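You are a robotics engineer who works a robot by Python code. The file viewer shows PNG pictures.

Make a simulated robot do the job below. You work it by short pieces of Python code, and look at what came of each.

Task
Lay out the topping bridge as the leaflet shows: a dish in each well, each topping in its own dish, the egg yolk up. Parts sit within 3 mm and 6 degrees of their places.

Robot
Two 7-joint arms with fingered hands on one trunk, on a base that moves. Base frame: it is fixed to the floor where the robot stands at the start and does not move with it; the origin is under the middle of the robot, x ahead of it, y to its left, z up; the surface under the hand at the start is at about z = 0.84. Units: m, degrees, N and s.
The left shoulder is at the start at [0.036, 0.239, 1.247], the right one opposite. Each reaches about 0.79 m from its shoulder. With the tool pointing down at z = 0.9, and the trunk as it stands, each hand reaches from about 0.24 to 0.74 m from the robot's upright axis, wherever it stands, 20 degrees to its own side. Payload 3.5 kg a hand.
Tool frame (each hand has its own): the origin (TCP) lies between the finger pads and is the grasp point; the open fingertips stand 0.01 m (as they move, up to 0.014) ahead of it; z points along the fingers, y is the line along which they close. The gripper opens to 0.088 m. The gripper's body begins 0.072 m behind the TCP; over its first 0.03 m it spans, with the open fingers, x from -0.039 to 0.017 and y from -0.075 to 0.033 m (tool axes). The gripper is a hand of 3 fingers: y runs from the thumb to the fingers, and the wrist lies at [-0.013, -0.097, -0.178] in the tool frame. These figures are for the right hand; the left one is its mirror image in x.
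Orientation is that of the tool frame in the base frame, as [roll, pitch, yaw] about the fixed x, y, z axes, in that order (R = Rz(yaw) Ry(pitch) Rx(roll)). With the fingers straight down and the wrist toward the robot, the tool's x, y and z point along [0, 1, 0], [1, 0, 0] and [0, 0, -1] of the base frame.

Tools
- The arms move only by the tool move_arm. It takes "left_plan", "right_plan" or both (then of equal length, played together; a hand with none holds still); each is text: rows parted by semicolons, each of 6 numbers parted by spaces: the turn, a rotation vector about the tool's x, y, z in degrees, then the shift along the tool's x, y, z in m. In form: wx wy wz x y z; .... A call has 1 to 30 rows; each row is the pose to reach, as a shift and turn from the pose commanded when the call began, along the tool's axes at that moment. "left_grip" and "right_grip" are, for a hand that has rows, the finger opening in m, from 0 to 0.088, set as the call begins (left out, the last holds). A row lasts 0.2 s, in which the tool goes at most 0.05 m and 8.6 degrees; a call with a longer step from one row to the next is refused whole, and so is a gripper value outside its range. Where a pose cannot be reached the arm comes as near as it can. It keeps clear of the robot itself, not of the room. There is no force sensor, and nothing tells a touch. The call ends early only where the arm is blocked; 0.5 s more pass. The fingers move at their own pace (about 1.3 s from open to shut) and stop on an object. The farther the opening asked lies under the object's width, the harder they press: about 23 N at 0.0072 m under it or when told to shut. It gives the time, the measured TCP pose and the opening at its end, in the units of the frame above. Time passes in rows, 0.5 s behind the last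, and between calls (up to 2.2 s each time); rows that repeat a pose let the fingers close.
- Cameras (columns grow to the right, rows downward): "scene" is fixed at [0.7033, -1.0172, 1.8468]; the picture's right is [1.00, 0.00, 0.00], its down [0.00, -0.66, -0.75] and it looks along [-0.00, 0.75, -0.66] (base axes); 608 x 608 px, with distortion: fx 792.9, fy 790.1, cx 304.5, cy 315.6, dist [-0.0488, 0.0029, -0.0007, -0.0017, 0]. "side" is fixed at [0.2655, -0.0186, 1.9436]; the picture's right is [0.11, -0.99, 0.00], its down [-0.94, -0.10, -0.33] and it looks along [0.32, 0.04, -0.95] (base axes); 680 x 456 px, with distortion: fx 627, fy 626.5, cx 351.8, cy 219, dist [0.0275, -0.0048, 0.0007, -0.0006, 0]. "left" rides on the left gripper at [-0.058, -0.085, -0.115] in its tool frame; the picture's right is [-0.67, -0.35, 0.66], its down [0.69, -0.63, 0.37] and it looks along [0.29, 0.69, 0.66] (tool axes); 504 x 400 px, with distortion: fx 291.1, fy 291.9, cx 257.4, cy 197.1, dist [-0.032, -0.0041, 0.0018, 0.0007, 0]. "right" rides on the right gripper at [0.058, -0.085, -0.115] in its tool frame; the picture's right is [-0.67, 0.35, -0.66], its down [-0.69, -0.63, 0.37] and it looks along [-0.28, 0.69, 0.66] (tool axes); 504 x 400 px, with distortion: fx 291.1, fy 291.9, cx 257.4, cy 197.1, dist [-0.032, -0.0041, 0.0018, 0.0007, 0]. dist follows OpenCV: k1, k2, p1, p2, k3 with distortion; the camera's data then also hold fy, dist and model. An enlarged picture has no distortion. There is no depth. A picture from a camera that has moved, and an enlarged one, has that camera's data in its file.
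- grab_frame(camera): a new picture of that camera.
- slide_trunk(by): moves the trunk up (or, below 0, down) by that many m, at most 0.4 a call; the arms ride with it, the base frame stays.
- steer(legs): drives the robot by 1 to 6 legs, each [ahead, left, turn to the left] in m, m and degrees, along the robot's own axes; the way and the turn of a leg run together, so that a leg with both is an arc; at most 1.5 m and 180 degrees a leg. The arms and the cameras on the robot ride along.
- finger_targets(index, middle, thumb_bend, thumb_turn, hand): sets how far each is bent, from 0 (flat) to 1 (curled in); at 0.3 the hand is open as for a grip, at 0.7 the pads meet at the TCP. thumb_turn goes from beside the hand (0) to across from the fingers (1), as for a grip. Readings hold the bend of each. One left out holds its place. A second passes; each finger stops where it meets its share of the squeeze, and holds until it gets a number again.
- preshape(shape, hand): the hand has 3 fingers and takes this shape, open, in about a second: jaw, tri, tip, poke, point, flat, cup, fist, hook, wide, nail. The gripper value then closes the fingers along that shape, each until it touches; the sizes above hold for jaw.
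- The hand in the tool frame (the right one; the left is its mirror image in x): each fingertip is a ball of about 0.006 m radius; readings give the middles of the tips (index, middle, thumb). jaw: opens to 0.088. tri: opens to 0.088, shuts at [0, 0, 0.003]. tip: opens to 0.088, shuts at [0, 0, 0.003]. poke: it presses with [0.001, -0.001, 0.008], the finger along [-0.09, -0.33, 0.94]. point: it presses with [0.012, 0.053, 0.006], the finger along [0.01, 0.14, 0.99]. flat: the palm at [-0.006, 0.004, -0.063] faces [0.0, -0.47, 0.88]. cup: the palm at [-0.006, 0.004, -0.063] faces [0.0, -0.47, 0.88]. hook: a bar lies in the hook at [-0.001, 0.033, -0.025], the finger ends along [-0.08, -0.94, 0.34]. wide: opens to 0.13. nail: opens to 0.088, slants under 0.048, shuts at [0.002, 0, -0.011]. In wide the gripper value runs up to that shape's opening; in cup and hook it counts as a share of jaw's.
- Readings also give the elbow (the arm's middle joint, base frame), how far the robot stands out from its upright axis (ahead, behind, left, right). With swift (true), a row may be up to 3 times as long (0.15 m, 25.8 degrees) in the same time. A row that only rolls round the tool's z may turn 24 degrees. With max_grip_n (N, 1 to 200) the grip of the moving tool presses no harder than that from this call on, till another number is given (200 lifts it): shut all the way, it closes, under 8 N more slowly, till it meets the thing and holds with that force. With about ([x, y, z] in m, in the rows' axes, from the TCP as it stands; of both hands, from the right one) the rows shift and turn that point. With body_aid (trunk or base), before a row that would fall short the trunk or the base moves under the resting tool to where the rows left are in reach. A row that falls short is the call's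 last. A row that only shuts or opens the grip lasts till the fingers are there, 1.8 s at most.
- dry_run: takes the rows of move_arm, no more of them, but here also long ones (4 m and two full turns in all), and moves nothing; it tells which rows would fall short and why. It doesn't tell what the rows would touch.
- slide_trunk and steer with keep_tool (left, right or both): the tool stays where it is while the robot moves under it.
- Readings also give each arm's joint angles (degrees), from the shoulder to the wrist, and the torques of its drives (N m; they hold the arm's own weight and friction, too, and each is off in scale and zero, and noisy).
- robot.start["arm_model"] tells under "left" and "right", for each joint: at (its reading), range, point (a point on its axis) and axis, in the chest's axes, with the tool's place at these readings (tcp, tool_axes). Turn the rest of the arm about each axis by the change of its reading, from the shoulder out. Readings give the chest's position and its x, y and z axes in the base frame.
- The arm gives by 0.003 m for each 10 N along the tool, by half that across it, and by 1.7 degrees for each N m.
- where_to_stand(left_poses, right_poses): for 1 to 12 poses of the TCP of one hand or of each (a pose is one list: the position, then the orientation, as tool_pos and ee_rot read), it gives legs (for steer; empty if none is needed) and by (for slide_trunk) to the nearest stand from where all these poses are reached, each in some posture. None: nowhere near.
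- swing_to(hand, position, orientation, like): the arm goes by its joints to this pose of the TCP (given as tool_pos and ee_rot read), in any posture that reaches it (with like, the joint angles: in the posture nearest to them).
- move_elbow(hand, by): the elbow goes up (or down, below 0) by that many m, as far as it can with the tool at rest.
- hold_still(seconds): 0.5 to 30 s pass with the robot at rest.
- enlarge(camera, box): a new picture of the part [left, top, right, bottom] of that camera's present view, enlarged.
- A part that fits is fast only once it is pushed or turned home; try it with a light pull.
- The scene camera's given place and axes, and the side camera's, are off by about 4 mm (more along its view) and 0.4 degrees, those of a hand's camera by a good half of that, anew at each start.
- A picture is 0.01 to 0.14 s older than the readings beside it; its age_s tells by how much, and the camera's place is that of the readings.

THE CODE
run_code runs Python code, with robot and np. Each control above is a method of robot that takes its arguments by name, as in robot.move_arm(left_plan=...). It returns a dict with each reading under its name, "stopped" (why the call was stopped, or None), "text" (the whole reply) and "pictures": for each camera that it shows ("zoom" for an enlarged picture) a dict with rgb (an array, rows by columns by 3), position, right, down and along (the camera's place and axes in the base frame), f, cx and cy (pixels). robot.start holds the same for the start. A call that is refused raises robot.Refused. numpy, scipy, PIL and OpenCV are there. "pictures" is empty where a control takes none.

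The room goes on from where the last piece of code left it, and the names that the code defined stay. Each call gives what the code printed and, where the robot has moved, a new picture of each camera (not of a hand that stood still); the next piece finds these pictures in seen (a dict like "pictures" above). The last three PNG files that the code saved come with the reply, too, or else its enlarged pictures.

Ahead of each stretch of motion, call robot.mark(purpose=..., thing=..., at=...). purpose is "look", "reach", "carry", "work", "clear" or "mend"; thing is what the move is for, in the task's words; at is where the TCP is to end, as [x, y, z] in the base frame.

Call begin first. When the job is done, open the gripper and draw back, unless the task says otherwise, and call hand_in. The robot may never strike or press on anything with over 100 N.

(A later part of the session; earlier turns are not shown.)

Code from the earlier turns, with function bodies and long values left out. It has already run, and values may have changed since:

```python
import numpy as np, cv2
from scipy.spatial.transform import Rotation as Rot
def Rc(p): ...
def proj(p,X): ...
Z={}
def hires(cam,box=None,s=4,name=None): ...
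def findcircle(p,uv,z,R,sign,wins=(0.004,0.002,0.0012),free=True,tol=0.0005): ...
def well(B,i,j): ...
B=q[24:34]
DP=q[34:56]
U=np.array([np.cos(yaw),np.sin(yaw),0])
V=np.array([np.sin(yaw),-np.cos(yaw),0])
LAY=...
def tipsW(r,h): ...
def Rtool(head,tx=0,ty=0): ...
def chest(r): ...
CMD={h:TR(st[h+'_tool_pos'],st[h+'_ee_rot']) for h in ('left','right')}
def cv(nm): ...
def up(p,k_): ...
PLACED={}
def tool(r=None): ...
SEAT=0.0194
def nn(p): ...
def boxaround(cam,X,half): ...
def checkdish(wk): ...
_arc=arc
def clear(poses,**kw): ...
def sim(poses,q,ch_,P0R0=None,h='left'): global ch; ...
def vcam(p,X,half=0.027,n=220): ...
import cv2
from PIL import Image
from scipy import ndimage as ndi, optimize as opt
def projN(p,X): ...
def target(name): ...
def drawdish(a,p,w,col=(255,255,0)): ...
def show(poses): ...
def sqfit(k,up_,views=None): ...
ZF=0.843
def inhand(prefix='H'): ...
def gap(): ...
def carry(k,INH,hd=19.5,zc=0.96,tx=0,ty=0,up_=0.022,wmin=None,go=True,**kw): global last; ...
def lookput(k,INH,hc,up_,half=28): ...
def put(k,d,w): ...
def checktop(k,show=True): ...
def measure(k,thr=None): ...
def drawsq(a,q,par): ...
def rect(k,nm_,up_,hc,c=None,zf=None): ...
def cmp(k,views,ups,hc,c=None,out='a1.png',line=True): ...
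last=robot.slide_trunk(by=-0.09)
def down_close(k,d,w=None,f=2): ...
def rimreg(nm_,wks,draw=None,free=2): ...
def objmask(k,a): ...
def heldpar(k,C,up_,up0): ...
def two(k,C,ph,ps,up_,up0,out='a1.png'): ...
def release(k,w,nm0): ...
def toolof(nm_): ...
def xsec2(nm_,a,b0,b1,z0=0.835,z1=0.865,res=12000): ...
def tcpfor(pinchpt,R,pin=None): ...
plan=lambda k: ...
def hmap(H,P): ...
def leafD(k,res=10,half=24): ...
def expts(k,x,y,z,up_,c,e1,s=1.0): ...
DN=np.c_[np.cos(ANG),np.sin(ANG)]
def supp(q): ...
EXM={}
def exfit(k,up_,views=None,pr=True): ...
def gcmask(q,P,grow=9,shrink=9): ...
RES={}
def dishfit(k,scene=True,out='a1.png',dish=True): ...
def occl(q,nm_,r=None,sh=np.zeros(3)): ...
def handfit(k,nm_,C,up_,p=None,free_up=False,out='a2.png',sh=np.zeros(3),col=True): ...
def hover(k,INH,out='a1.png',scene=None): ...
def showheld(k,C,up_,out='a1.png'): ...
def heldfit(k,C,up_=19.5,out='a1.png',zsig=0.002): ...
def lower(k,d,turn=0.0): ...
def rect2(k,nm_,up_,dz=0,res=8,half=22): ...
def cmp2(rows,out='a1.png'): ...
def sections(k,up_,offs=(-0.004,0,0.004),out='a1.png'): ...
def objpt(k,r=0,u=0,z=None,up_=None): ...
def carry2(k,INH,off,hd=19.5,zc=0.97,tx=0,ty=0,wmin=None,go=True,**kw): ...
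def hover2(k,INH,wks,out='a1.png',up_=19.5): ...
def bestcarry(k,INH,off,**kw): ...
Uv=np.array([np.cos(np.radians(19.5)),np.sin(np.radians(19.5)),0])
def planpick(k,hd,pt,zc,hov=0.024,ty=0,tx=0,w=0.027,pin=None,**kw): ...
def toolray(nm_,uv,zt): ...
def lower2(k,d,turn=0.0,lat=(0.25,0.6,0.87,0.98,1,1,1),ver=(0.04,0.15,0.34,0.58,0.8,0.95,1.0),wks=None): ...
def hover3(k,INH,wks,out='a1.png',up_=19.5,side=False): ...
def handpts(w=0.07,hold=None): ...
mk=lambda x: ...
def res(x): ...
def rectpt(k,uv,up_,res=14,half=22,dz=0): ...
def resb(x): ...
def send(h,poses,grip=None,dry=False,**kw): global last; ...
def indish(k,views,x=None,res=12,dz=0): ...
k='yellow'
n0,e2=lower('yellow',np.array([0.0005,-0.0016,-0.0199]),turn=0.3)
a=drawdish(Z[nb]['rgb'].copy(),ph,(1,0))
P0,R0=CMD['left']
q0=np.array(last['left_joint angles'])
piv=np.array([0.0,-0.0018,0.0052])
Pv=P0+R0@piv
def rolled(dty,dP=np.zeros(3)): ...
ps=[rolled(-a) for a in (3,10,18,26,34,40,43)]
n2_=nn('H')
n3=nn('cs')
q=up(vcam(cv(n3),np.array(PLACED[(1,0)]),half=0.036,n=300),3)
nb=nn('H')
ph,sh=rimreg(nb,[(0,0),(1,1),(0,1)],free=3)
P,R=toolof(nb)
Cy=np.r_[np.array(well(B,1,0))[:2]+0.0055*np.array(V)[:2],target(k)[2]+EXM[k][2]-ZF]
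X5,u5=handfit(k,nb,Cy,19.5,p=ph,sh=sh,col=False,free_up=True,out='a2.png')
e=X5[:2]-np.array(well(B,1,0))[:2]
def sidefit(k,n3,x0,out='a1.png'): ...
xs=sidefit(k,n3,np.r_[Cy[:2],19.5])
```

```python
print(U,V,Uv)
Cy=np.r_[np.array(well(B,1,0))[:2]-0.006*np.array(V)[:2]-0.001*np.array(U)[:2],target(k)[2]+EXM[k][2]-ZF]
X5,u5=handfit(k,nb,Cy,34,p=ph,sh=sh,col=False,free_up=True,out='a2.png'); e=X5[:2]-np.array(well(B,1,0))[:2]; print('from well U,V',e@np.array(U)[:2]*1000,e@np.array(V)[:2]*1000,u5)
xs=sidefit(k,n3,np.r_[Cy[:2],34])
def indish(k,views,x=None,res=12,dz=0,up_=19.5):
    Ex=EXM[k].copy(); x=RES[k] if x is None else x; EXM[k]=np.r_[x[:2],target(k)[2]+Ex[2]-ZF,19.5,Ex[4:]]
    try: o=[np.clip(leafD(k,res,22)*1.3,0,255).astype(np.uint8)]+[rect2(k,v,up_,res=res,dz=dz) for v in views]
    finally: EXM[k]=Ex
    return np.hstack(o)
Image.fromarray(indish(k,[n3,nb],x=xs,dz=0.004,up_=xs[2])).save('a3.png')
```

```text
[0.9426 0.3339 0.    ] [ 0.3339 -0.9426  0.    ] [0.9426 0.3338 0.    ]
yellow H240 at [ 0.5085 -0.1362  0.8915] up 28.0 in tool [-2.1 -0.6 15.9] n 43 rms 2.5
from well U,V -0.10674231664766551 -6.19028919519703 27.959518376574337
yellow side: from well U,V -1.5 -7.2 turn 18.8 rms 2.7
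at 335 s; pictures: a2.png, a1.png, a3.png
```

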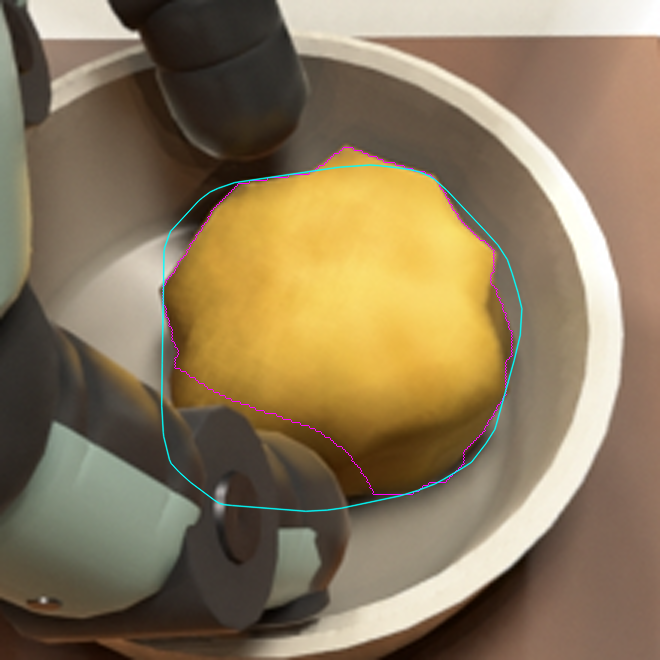

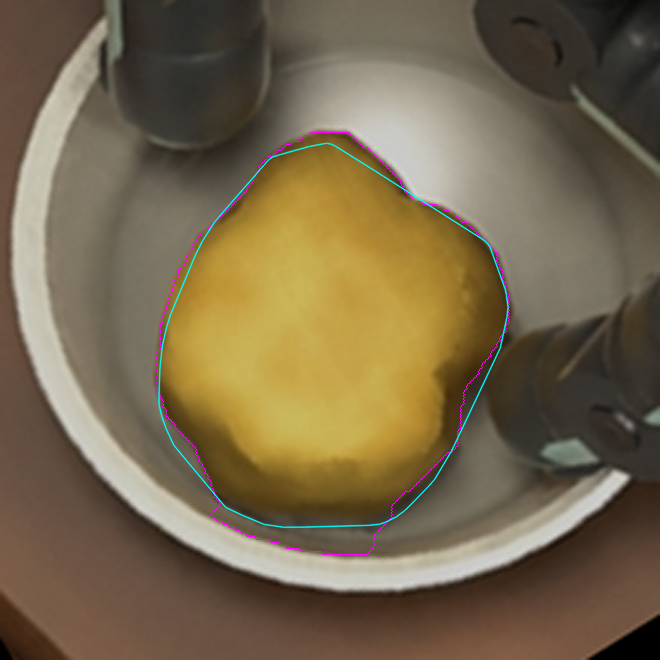

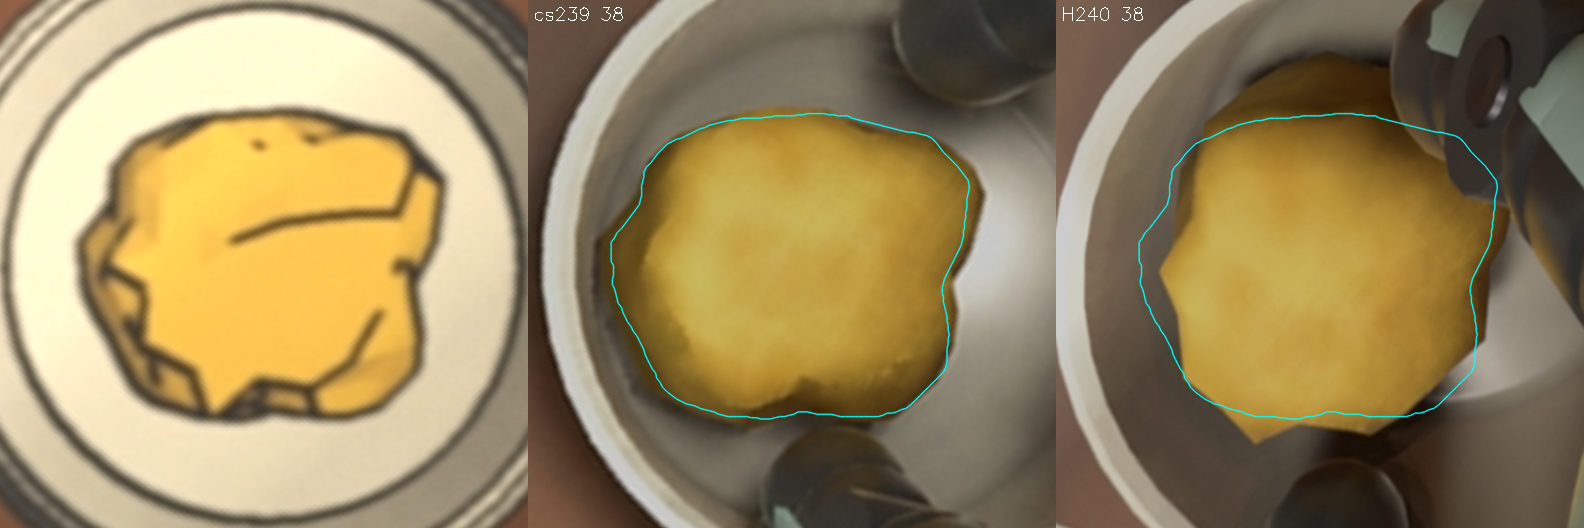

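```python
P0,R0=CMD['left']; q0=np.array(last['left_joint angles']); Pa=P+sh; bias=Pa-P0; print('bias',bias)
piv=np.array([0.0,-0.0014,0.0052]); rimz=PLACED[(1,0)][2]
upy=37.5; cen_=(0.7*xs[:2]+0.3*X5[:2]); rv=np.array([np.sin(np.radians(upy)),-np.cos(np.radians(upy))])
R1=Rtool(upy-180,0,-20); M1=np.r_[cen_+0.0018*rv,rimz+0.0037]; M0=Pa+R0@piv; print(M0,M1,(M0[2]-rimz)*1000)
rvv=Rot.from_matrix(R0.T@R1).as_rotvec(); ps=[]
for s in (0.25,0.62,0.9,1.0):
    R_=R0@Rot.from_rotvec(rvv*s).as_matrix(); M=M0+(M1-M0)*s; M[2]=M0[2]+(M1[2]-M0[2])*min(1,2*s); ps.append((M-R_@piv-bias,R_))
print(clear(ps,w=0.028,q=q0)); print(sim(ps,q0,chest(last),(P0,R0))[1])
robot.mark(purpose='mend',thing='yellow topping',at=[float(x) for x in ps[-1][0]])
send('left',ps); print(gap())
nb=nn('H'); hires('left',[200,130,500,400],4,nb); ph,sh=rimreg(nb,[(0,0),(1,1),(0,1)],free=3); P,R=toolof(nb); print('pinch mid',P+sh+R@piv,M1)
a=drawdish(Z[nb]['rgb'].copy(),ph,(1,0)); Image.fromarray(a[200:850,50:700]).save('a1.png')
n3=nn('cs'); hires('side',boxaround('side',np.array(PLACED[(1,0)]),24),6,n3); q=up(vcam(cv(n3),np.array(PLACED[(1,0)]),half=0.036,n=300),3); Image.fromarray(drawdish(q['rgb'].copy(),q,(1,0))).save('a2.png')
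```

```text
bias [0.0006 0.0001 0.0029]
[ 0.5115 -0.1419  0.9004] [ 0.5084 -0.1373  0.9011] 2.921070421896821
[('W10', -0.004, 0.0), ('bridge', 0.014, 0.0), ('W20', 0.022, 0.0), ('W11', 0.0224, 0.0)]
q 19 57 -21 90 134 -104 -26 | E a0.56 b0.06 z1.09 | zmin 1.094 bmax 0.056 err 0.0000 margin 20(j5) rows 4
t 336.2 stopped None pos [ 0.5073 -0.1401  0.9045] rot [-179.9, 20.2, -52.4] w 0.028
  q [19.2, 58.2, -20.8, 91.7, 134.9, -105.8, -24.7] elbow a0.566 b0.056 z1.096 chest [0.058, 0.0278, 1.2443]
  err mm [-0.4986 -0.4274  1.352 ] deg [0.2158 0.0474 0.0656] tips [[0.0003, 0.0191, 0.0038], [0.0073, -0.0027, -0.0424], [0.0012, -0.0217, 0.002]]
0.0288
rimreg H242 134 shift mm [ 0.51  0.85 -0.47] mad 0.02
pinch mid [ 0.5084 -0.1374  0.9008] [ 0.5084 -0.1373  0.9011]
at 336 s; pictures: scene, left, side, a1.png, a2.png
```

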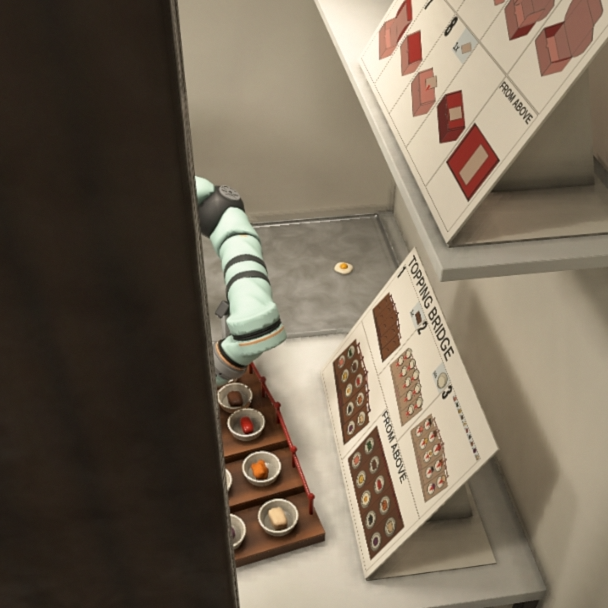

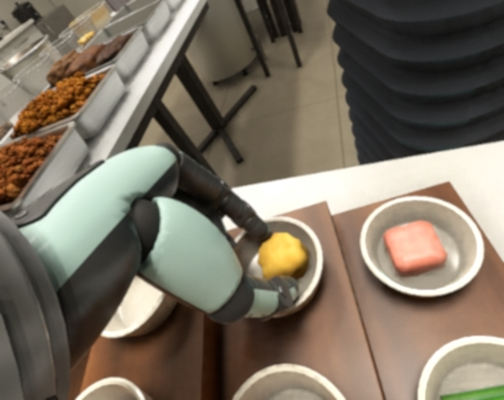

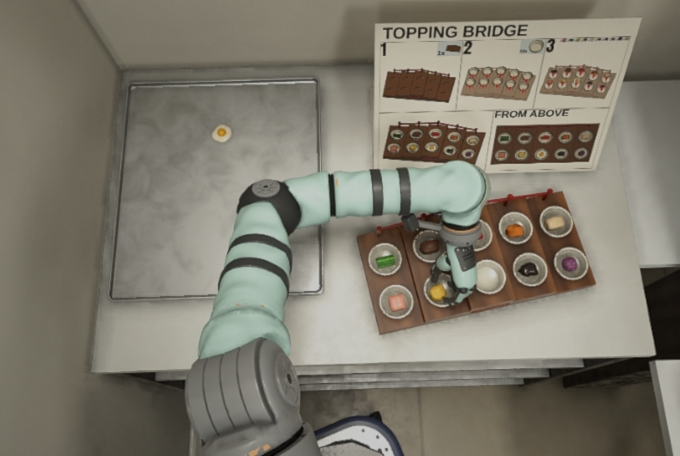

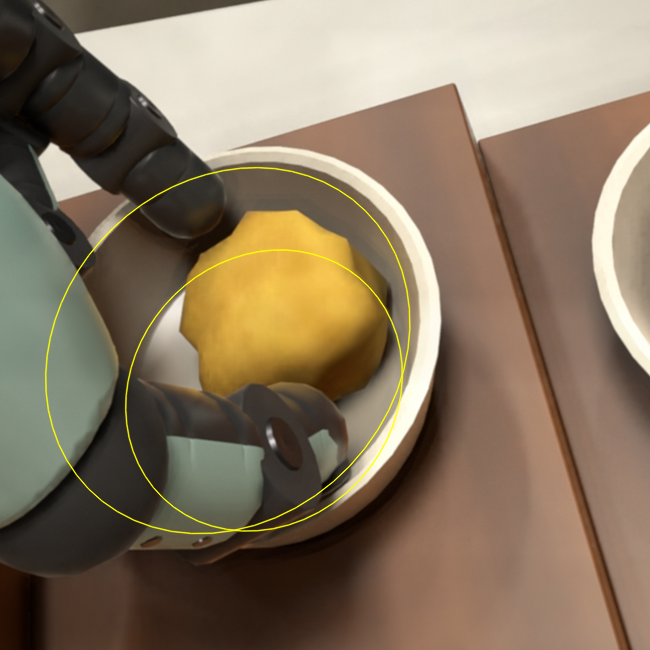

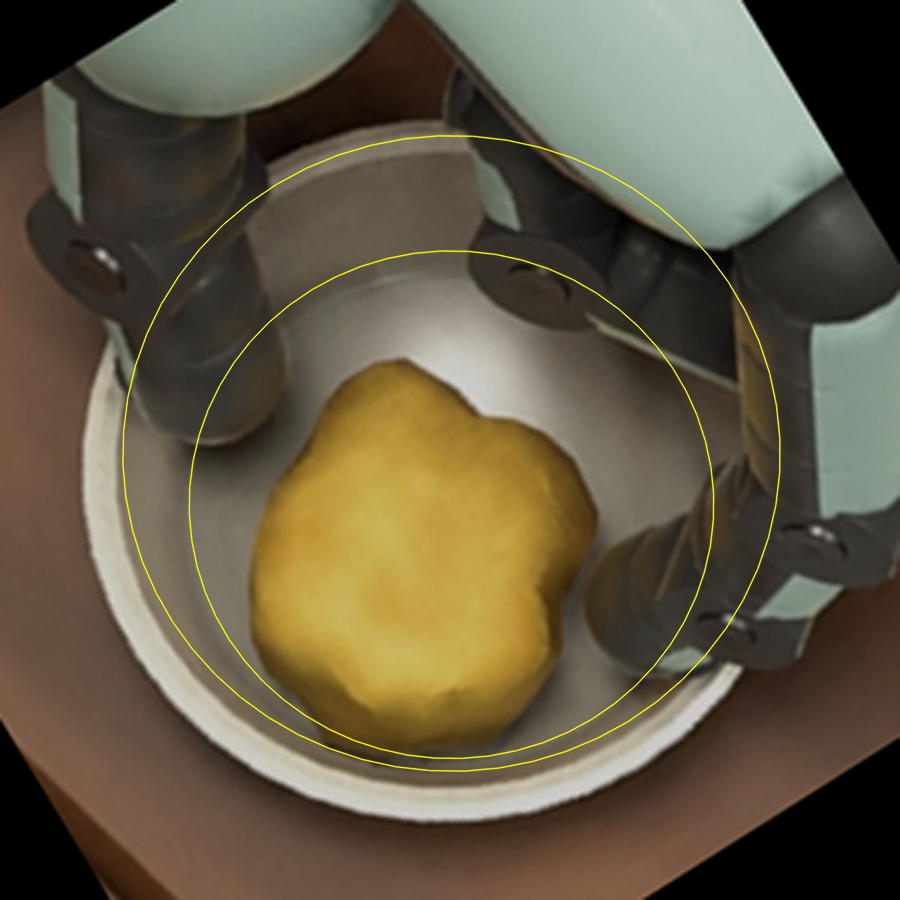

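```python
def dishside(wk,n3):
    c=well(B,*wk)+[0,0,SEAT]; p=cv(n3); r_=findcircle(p,proj(p,c)[0],c[2],DP[21],-1,wins=(0.003,0.0015,0.001),free=True,tol=0.0004)
    e=(r_[0]-c); print('dish',wk,'U,V',round(e@U*1000,1),round(e@V*1000,1),'R',round(r_[1],5),len(r_[2])); return r_[0]
dc=dishside((1,0),n3)
xs=sidefit(k,n3,np.r_[xs[:2]-0.001*V[:2],44])
Image.fromarray(indish(k,[n3,nb],x=xs,dz=0.004,up_=xs[2])).save('a3.png')
print('tips',[((np.array(t)+np.array(P+sh)-tool()[0])-np.r_[xs[:2],rimz]) for t in tipsW(last,'left')])
```

```text
dish (1, 0) U,V 0.7 -1.3 R 0.02896 42
yellow side: from well U,V -2.7 -8.1 turn 25.5 rms 3.1
tips [array([-0.0128, -0.0152,  0.0045]), array([ 0.0182, -0.0198,  0.0455]), array([0.0204, 0.0085, 0.0059])]
at 336 s; pictures: a1.png, a3.png
```

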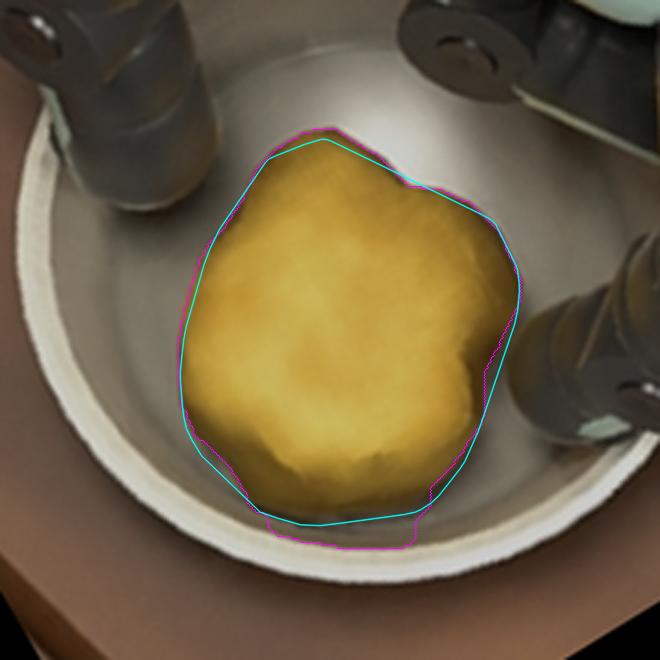

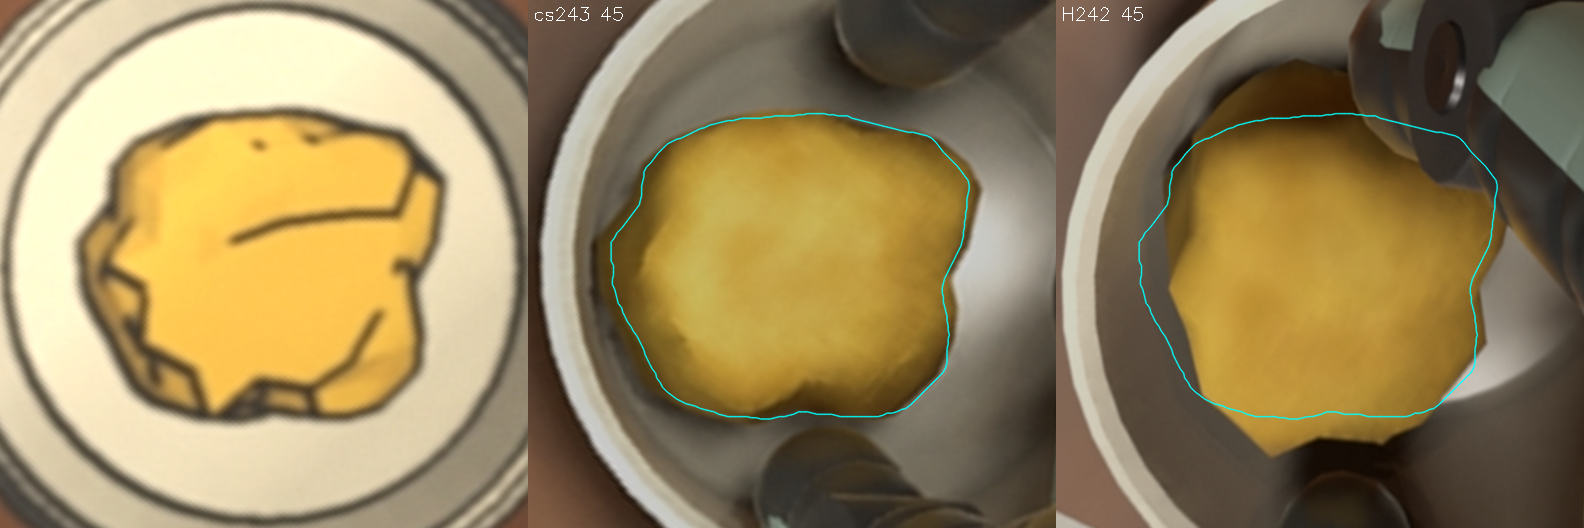

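```python
P0,R0=CMD['left']; bias=P+sh-P0; M0=P+sh+R0@piv
upy=44.5; rv=np.array([np.sin(np.radians(upy)),-np.cos(np.radians(upy))])
R1=Rtool(upy-180-1.5,0,-20); M1=np.r_[xs[:2]+0.0016*rv,rimz+0.0022]; print((M1-M0)*1000)
rvv=Rot.from_matrix(R0.T@R1).as_rotvec(); ps=[]
for s,sz in ((0.3,0.0),(0.75,0.3),(1.0,1.0)):
    R_=R0@Rot.from_rotvec(rvv*s).as_matrix(); M=M0+(M1-M0)*s; M[2]=M0[2]+(M1[2]-M0[2])*sz; ps.append((M-R_@piv-bias,R_))
send('left',ps,grip=0.0243); print(gap())
def look10():
    global nb,ph,sh,P,R,n3,xs,dc
    nb=nn('H'); hires('left',[200,130,500,400],4,nb); ph,sh=rimreg(nb,[(0,0),(1,1),(0,1)],free=3); P,R=toolof(nb); M=P+sh+R@piv; e=M-np.r_[well(B,1,0)[:2],rimz]; print('pinch mid U,V,z',np.round([e@U*1000,e@V*1000,e[2]*1000],1))
    a=drawdish(Z[nb]['rgb'].copy(),ph,(1,0)); Image.fromarray(a[200:850,50:700]).save('a2.png')
    n3=nn('cs'); hires('side',boxaround('side',np.array(PLACED[(1,0)]),24),6,n3); dc=dishside((1,0),n3); xs=sidefit('yellow',n3,xs)
    Image.fromarray(indish('yellow',[n3,nb],x=xs,dz=0.004,up_=xs[2])).save('a3.png')
look10()
```

```text
[-1.8627  0.9738 -1.1128]
t 337.1 stopped None pos [ 0.5052 -0.138   0.9025] rot [180.0, 20.2, -47.0] w 0.0235
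  q [16.0, 58.5, -18.6, 93.9, 132.1, -101.1, -22.9] elbow a0.563 b0.071 z1.089 chest [0.0587, 0.0281, 1.2446]
  err mm [-0.953   0.6911  0.4649] deg [ 0.1463  0.1364 -0.    ] tips [[0.0001, 0.0167, 0.0031], [0.0081, -0.0026, -0.0404], [0.0004, -0.0195, 0.0012]]
0.0243
rimreg H244 128 shift mm [ 0.11 -1.05 -0.95] mad 0.09
pinch mid U,V,z [-1.9 -7.9  1. ]
dish (1, 0) U,V 0.3 -1.2 R 0.02893 38
yellow side: from well U,V -2.8 -8.8 turn 25.0 rms 1.4
at 337 s; pictures: scene, left, side, a2.png, a1.png, a3.png
```

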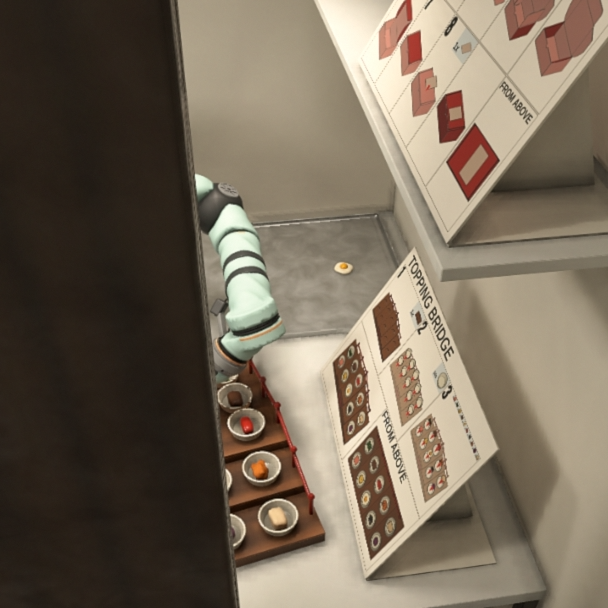

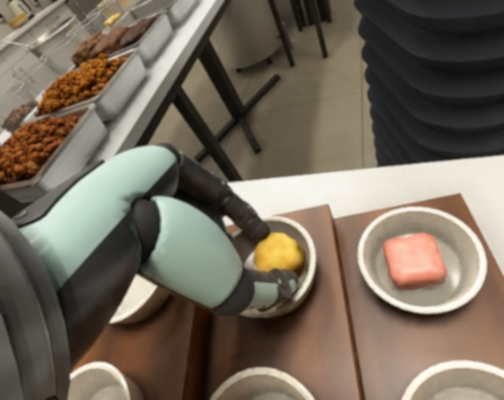

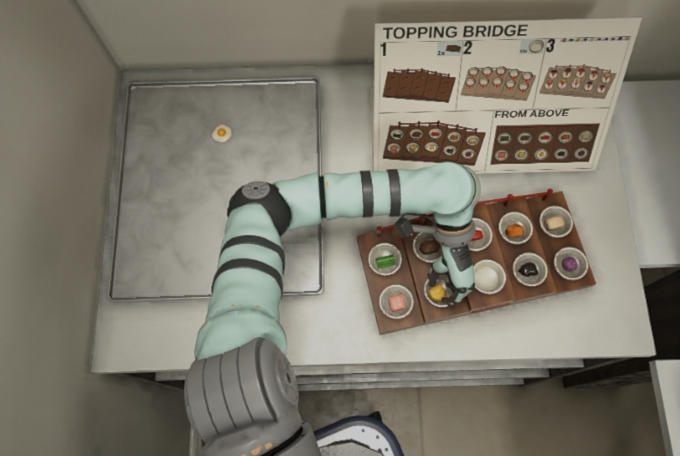

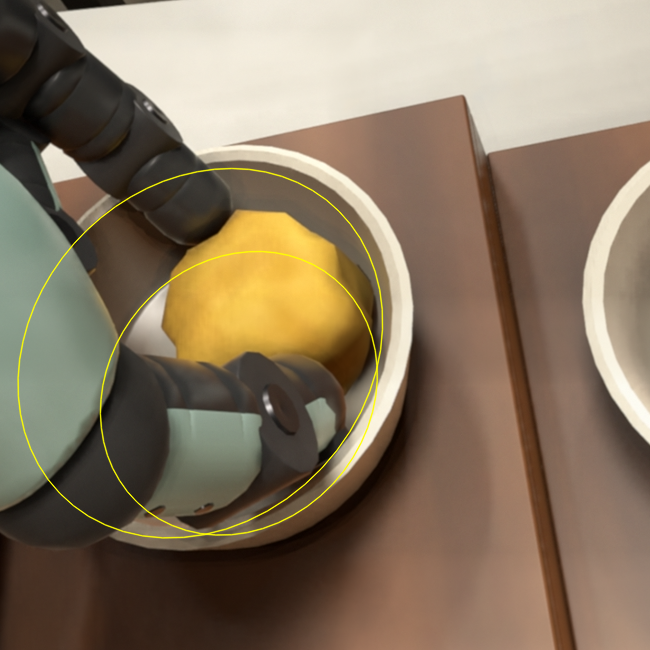

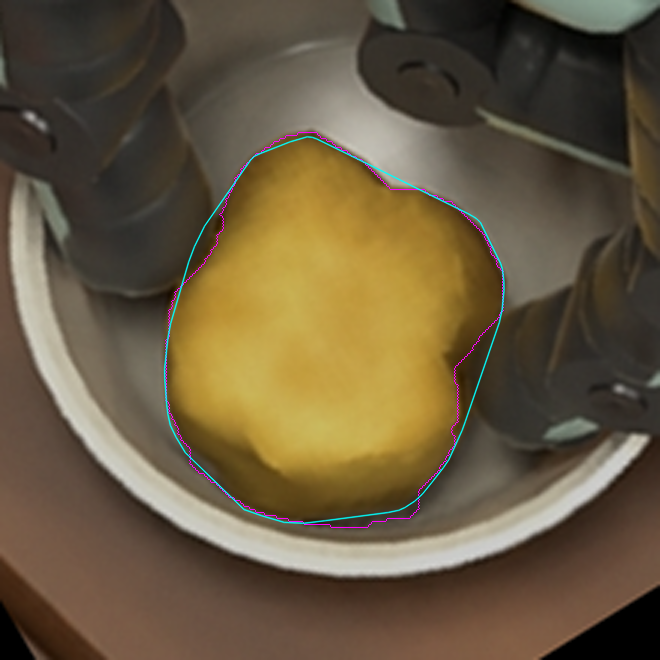

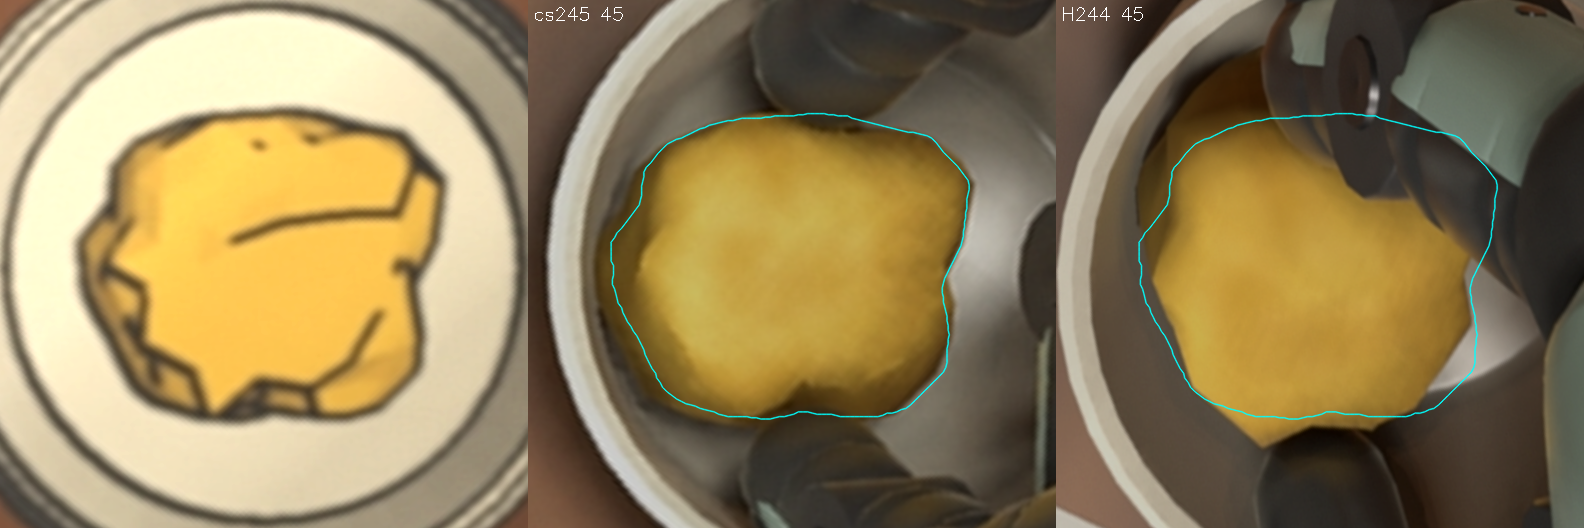

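```python
P0,R0=CMD['left']; q0=np.array(last['left_joint angles']); bias=P+sh-P0
Cn=np.r_[xs[:2],rimz]-bias; e=np.r_[np.array(well(B,1,0))[:2]-xs[:2],0.0006]; turn=19.5-xs[2]; print(e,turn)
ps=[(P0,R0)]
for s in (0.15,0.42,0.7,0.92,1.0):
    Rz=Rot.from_euler('z',turn*s*(0.6+0.4*s),degrees=True).as_matrix(); ps.append((Cn+e*s+Rz@(P0-Cn),Rz@R0))
print(clear(ps,w=0.024,q=q0)); print(sim(ps,q0,chest(last),(P0,R0))[1])
robot.mark(purpose='mend',thing='yellow topping',at=[float(x) for x in ps[-1][0]])
send('left',ps,grip=0.0,max_grip_n=2); print(gap())
xs=np.r_[np.array(well(B,1,0))[:2],19.5]; look10()
```

```text
[ 0.0055 -0.0073  0.0006] -25.01345579709404
[('W10', -0.0047, 0.3), ('bridge', 0.0133, 0.3), ('W20', 0.0231, 2.0), ('W11', 0.0247, 3.0)]
q 29 55 -29 83 141 -120 -31 | E a0.56 b0.01 z1.10 | zmin 1.088 bmax 0.069 err 0.0000 margin 22(j5) rows 6
t 338.9 stopped None pos [ 0.5086 -0.1479  0.9031] rot [-179.9, 19.7, -72.1] w 0.0219
  q [29.1, 56.1, -29.9, 85.3, 142.0, -119.9, -31.7] elbow a0.564 b0.013 z1.099 chest [0.0586, 0.0276, 1.2446]
  err mm [-1.8146 -1.6065  0.4649] deg [-0.2564 -0.1819 -0.1205] tips [[-0.0003, 0.0166, 0.004], [0.0079, -0.0034, -0.0419], [-0.0004, -0.0167, 0.0025]]
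0.0213
rimreg H246 152 shift mm [ 0.55 -0.44 -0.73] mad 0.01
pinch mid U,V,z [0.1 2.  1.3]
dish (1, 0) U,V -0.1 -1.1 R 0.02893 48
yellow side: from well U,V -0.8 0.5 turn -1.0 rms 2.3
at 339 s; pictures: scene, left, side, a2.png, a1.png, a3.png
```

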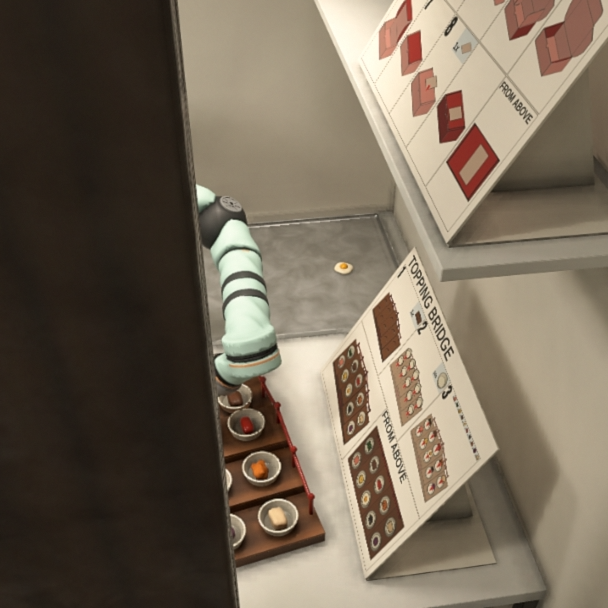

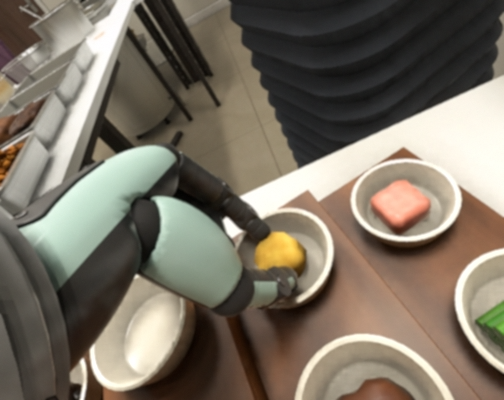

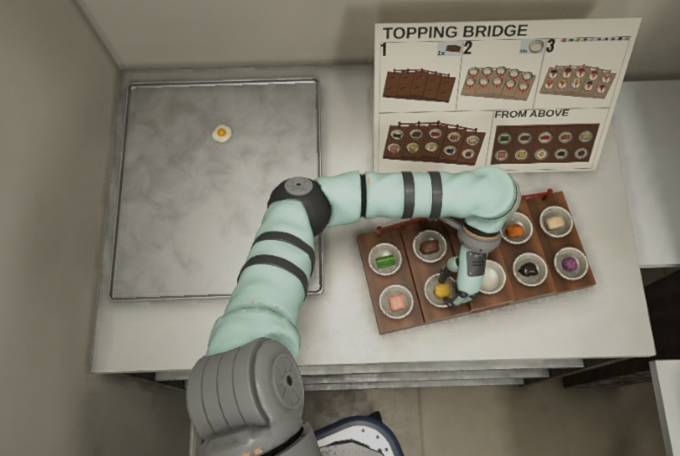

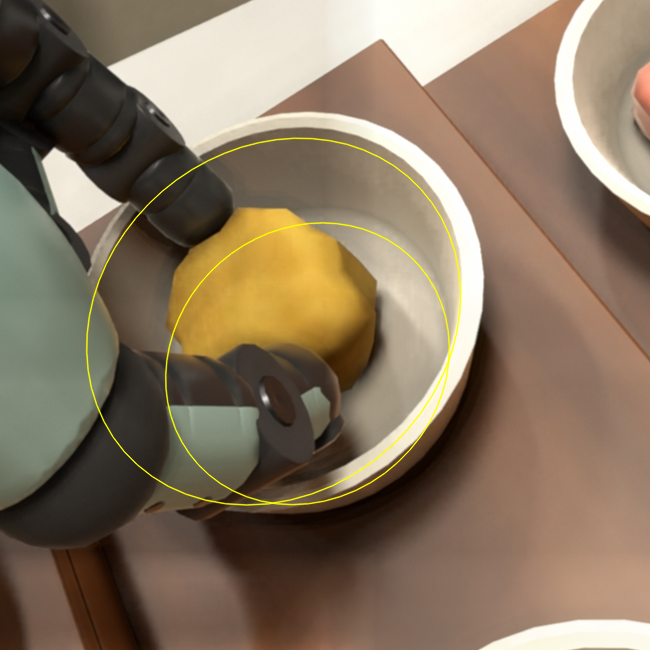

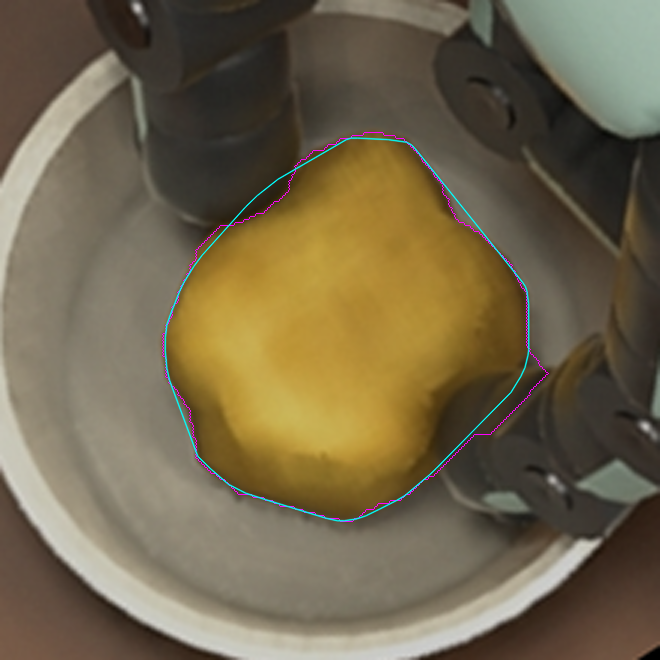

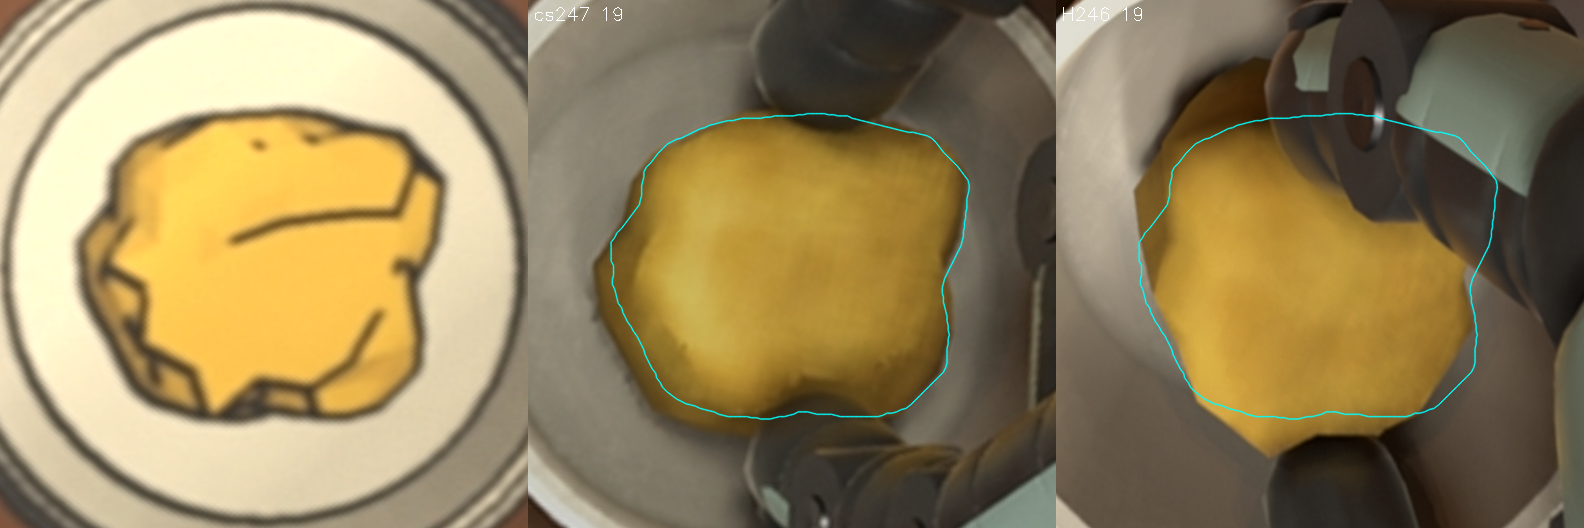

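```python
P0,R0=CMD['left']; q0=np.array(last['left_joint angles'])
robot.mark(purpose='clear',thing='yellow topping',at=[float(x) for x in P0+np.array([0,0,0.022])])
send('left',[(P0,R0)]+[(P0+np.array([0,0,z]),R0) for z in (0.003,0.012,0.022)],grip=0.0268); print(gap())
look10()
P0,R0=CMD['left']; q0=np.array(last['left_joint angles'])
Rn=Rtool(-160.5,0,3); rim31=PLACED[(3,1)][2]; Co=np.r_[RES['orange'][:2],rim31+0.001]
Pn=Co-Rn@piv; Phv=Pn+np.array([0,0,0.02])
ps=_arc(P0,R0,Phv,Rn,0.958,a=0.1,b=0.1,rmin=0.3)
print(len(ps),clear(ps+[(Pn,Rn)],w=0.026,q=q0)); print(sim(ps+[(Pn,Rn)],q0,chest(last),(P0,R0))[1]); show(ps)
```

```text
t 340.5 stopped None pos [ 0.5087 -0.1459  0.9254] rot [180.0, 19.7, -72.1] w 0.0264
  q [30.3, 58.7, -30.2, 88.0, 145.2, -120.0, -29.2] elbow a0.571 b0.014 z1.113 chest [0.0587, 0.0276, 1.2446]
  err mm [-1.7146  0.3935  0.7649] deg [-0.2854 -0.0924 -0.0865] tips [[0.0, 0.0198, 0.0046], [0.0084, -0.0046, -0.0405], [-0.0006, -0.0195, 0.0015]]
0.0274
rimreg H248 154 shift mm [-0.12 -0.26  0.86] mad 0.0
pinch mid U,V,z [-0.9  1.7 23.7]
dish (1, 0) U,V -1.1 0.1 R 0.02895 48
yellow side: from well U,V -1.7 1.2 turn -1.0 rms 1.2
9 [('W31', -0.0034, 9.0), ('bridge', 0.0146, 9.0), ('W30', 0.019, 9.0), ('post', 0.0195, 9.0), ('rail', 0.0216, 9.0), ('W10', 0.0233, 0.0)]
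q 47 42 -19 42 123 -116 -67 | E a0.53 b-0.09 z1.12 | zmin 1.113 bmax 0.012 err 0.0000 margin 17(j5) rows 10
[ 0.5104 -0.1463  0.93  ] -162.0
[ 0.5169 -0.1528  0.9418] -161.9
[ 0.5369 -0.1728  0.9552] -161.7
[ 0.5593 -0.1947  0.958 ] -161.4
[ 0.5821 -0.2166  0.958 ] -161.1
[ 0.6048 -0.2381  0.9548] -160.8
[ 0.6252 -0.2569  0.9408] -160.6
[ 0.6316 -0.2628  0.9291] -160.5
[ 0.6316 -0.2628  0.9236] -160.5
at 340 s; pictures: scene, left, side, a2.png, a1.png, a3.png
```

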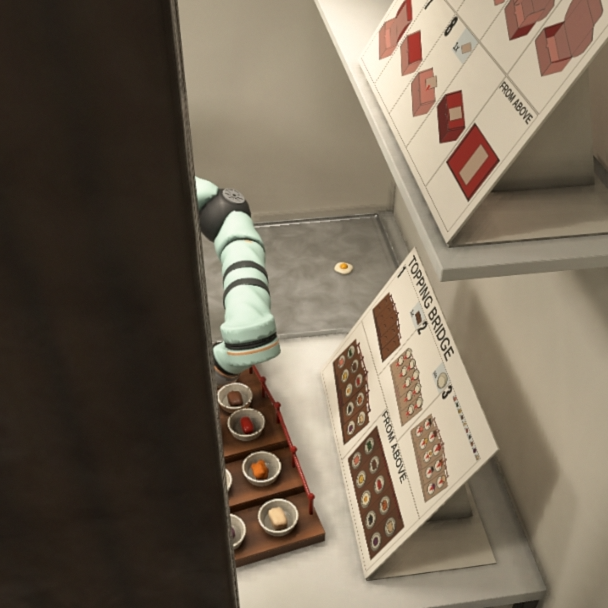

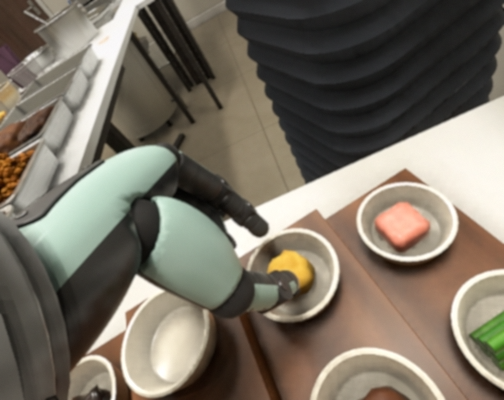

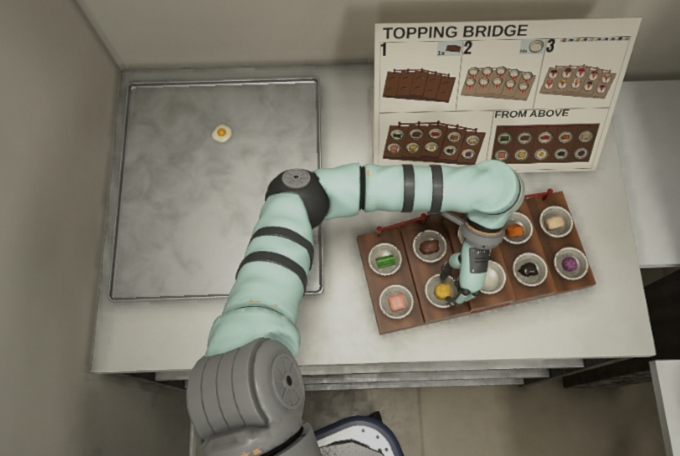

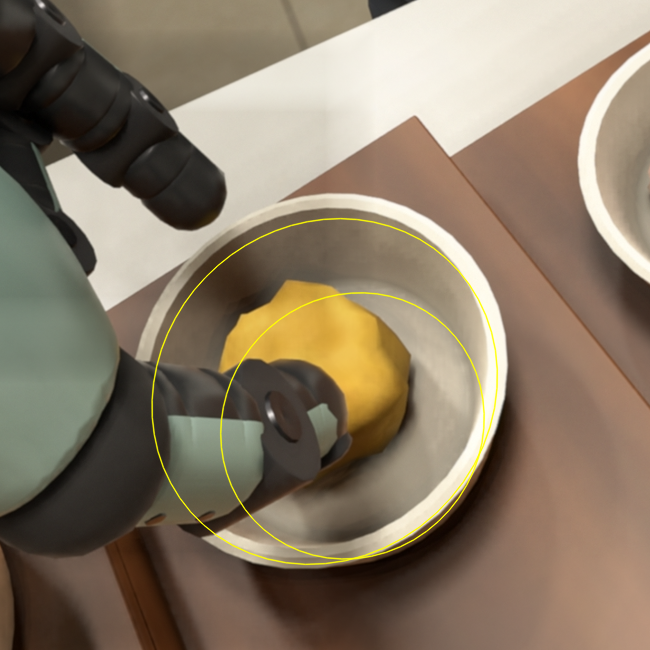

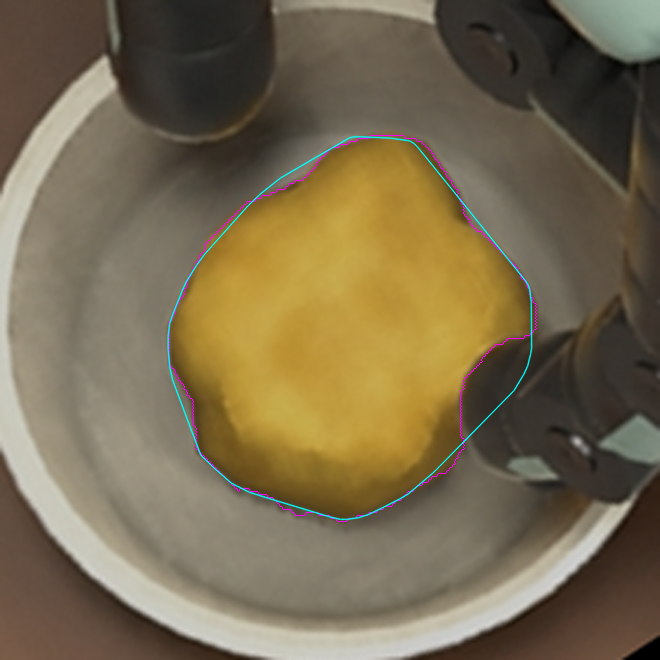

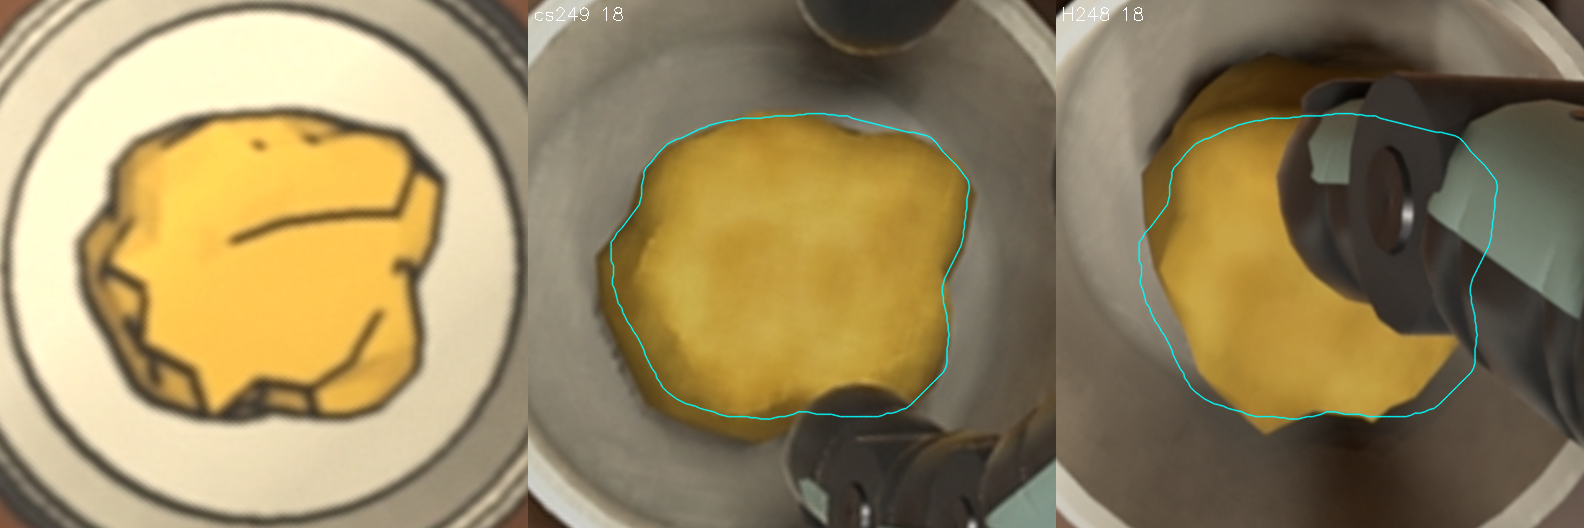

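```python
PLACED[(1,0)]=dc; RES['yellow']=xs.copy()
k='orange'; x=dishfit(k,out='a1.png')
cs=[n for n in Z if n.startswith('cs')][-1]; sc=[n for n in Z if n.startswith('sc')][-1]; print(cs,sc)
Image.fromarray(indish(k,[cs,sc],x=np.array(well(B,3,1))[:2],res=14)).save('a2.png')
```

```text
dish (3, 1) side: off mm [-0.4418  1.0025] R 0.02898 48
orange from dish [-2.7 -0.6] from well [-3.2  0.4] turn -7.2 rms 2.2
cs251 sc252
at 340 s; pictures: a1.png, a2.png
```

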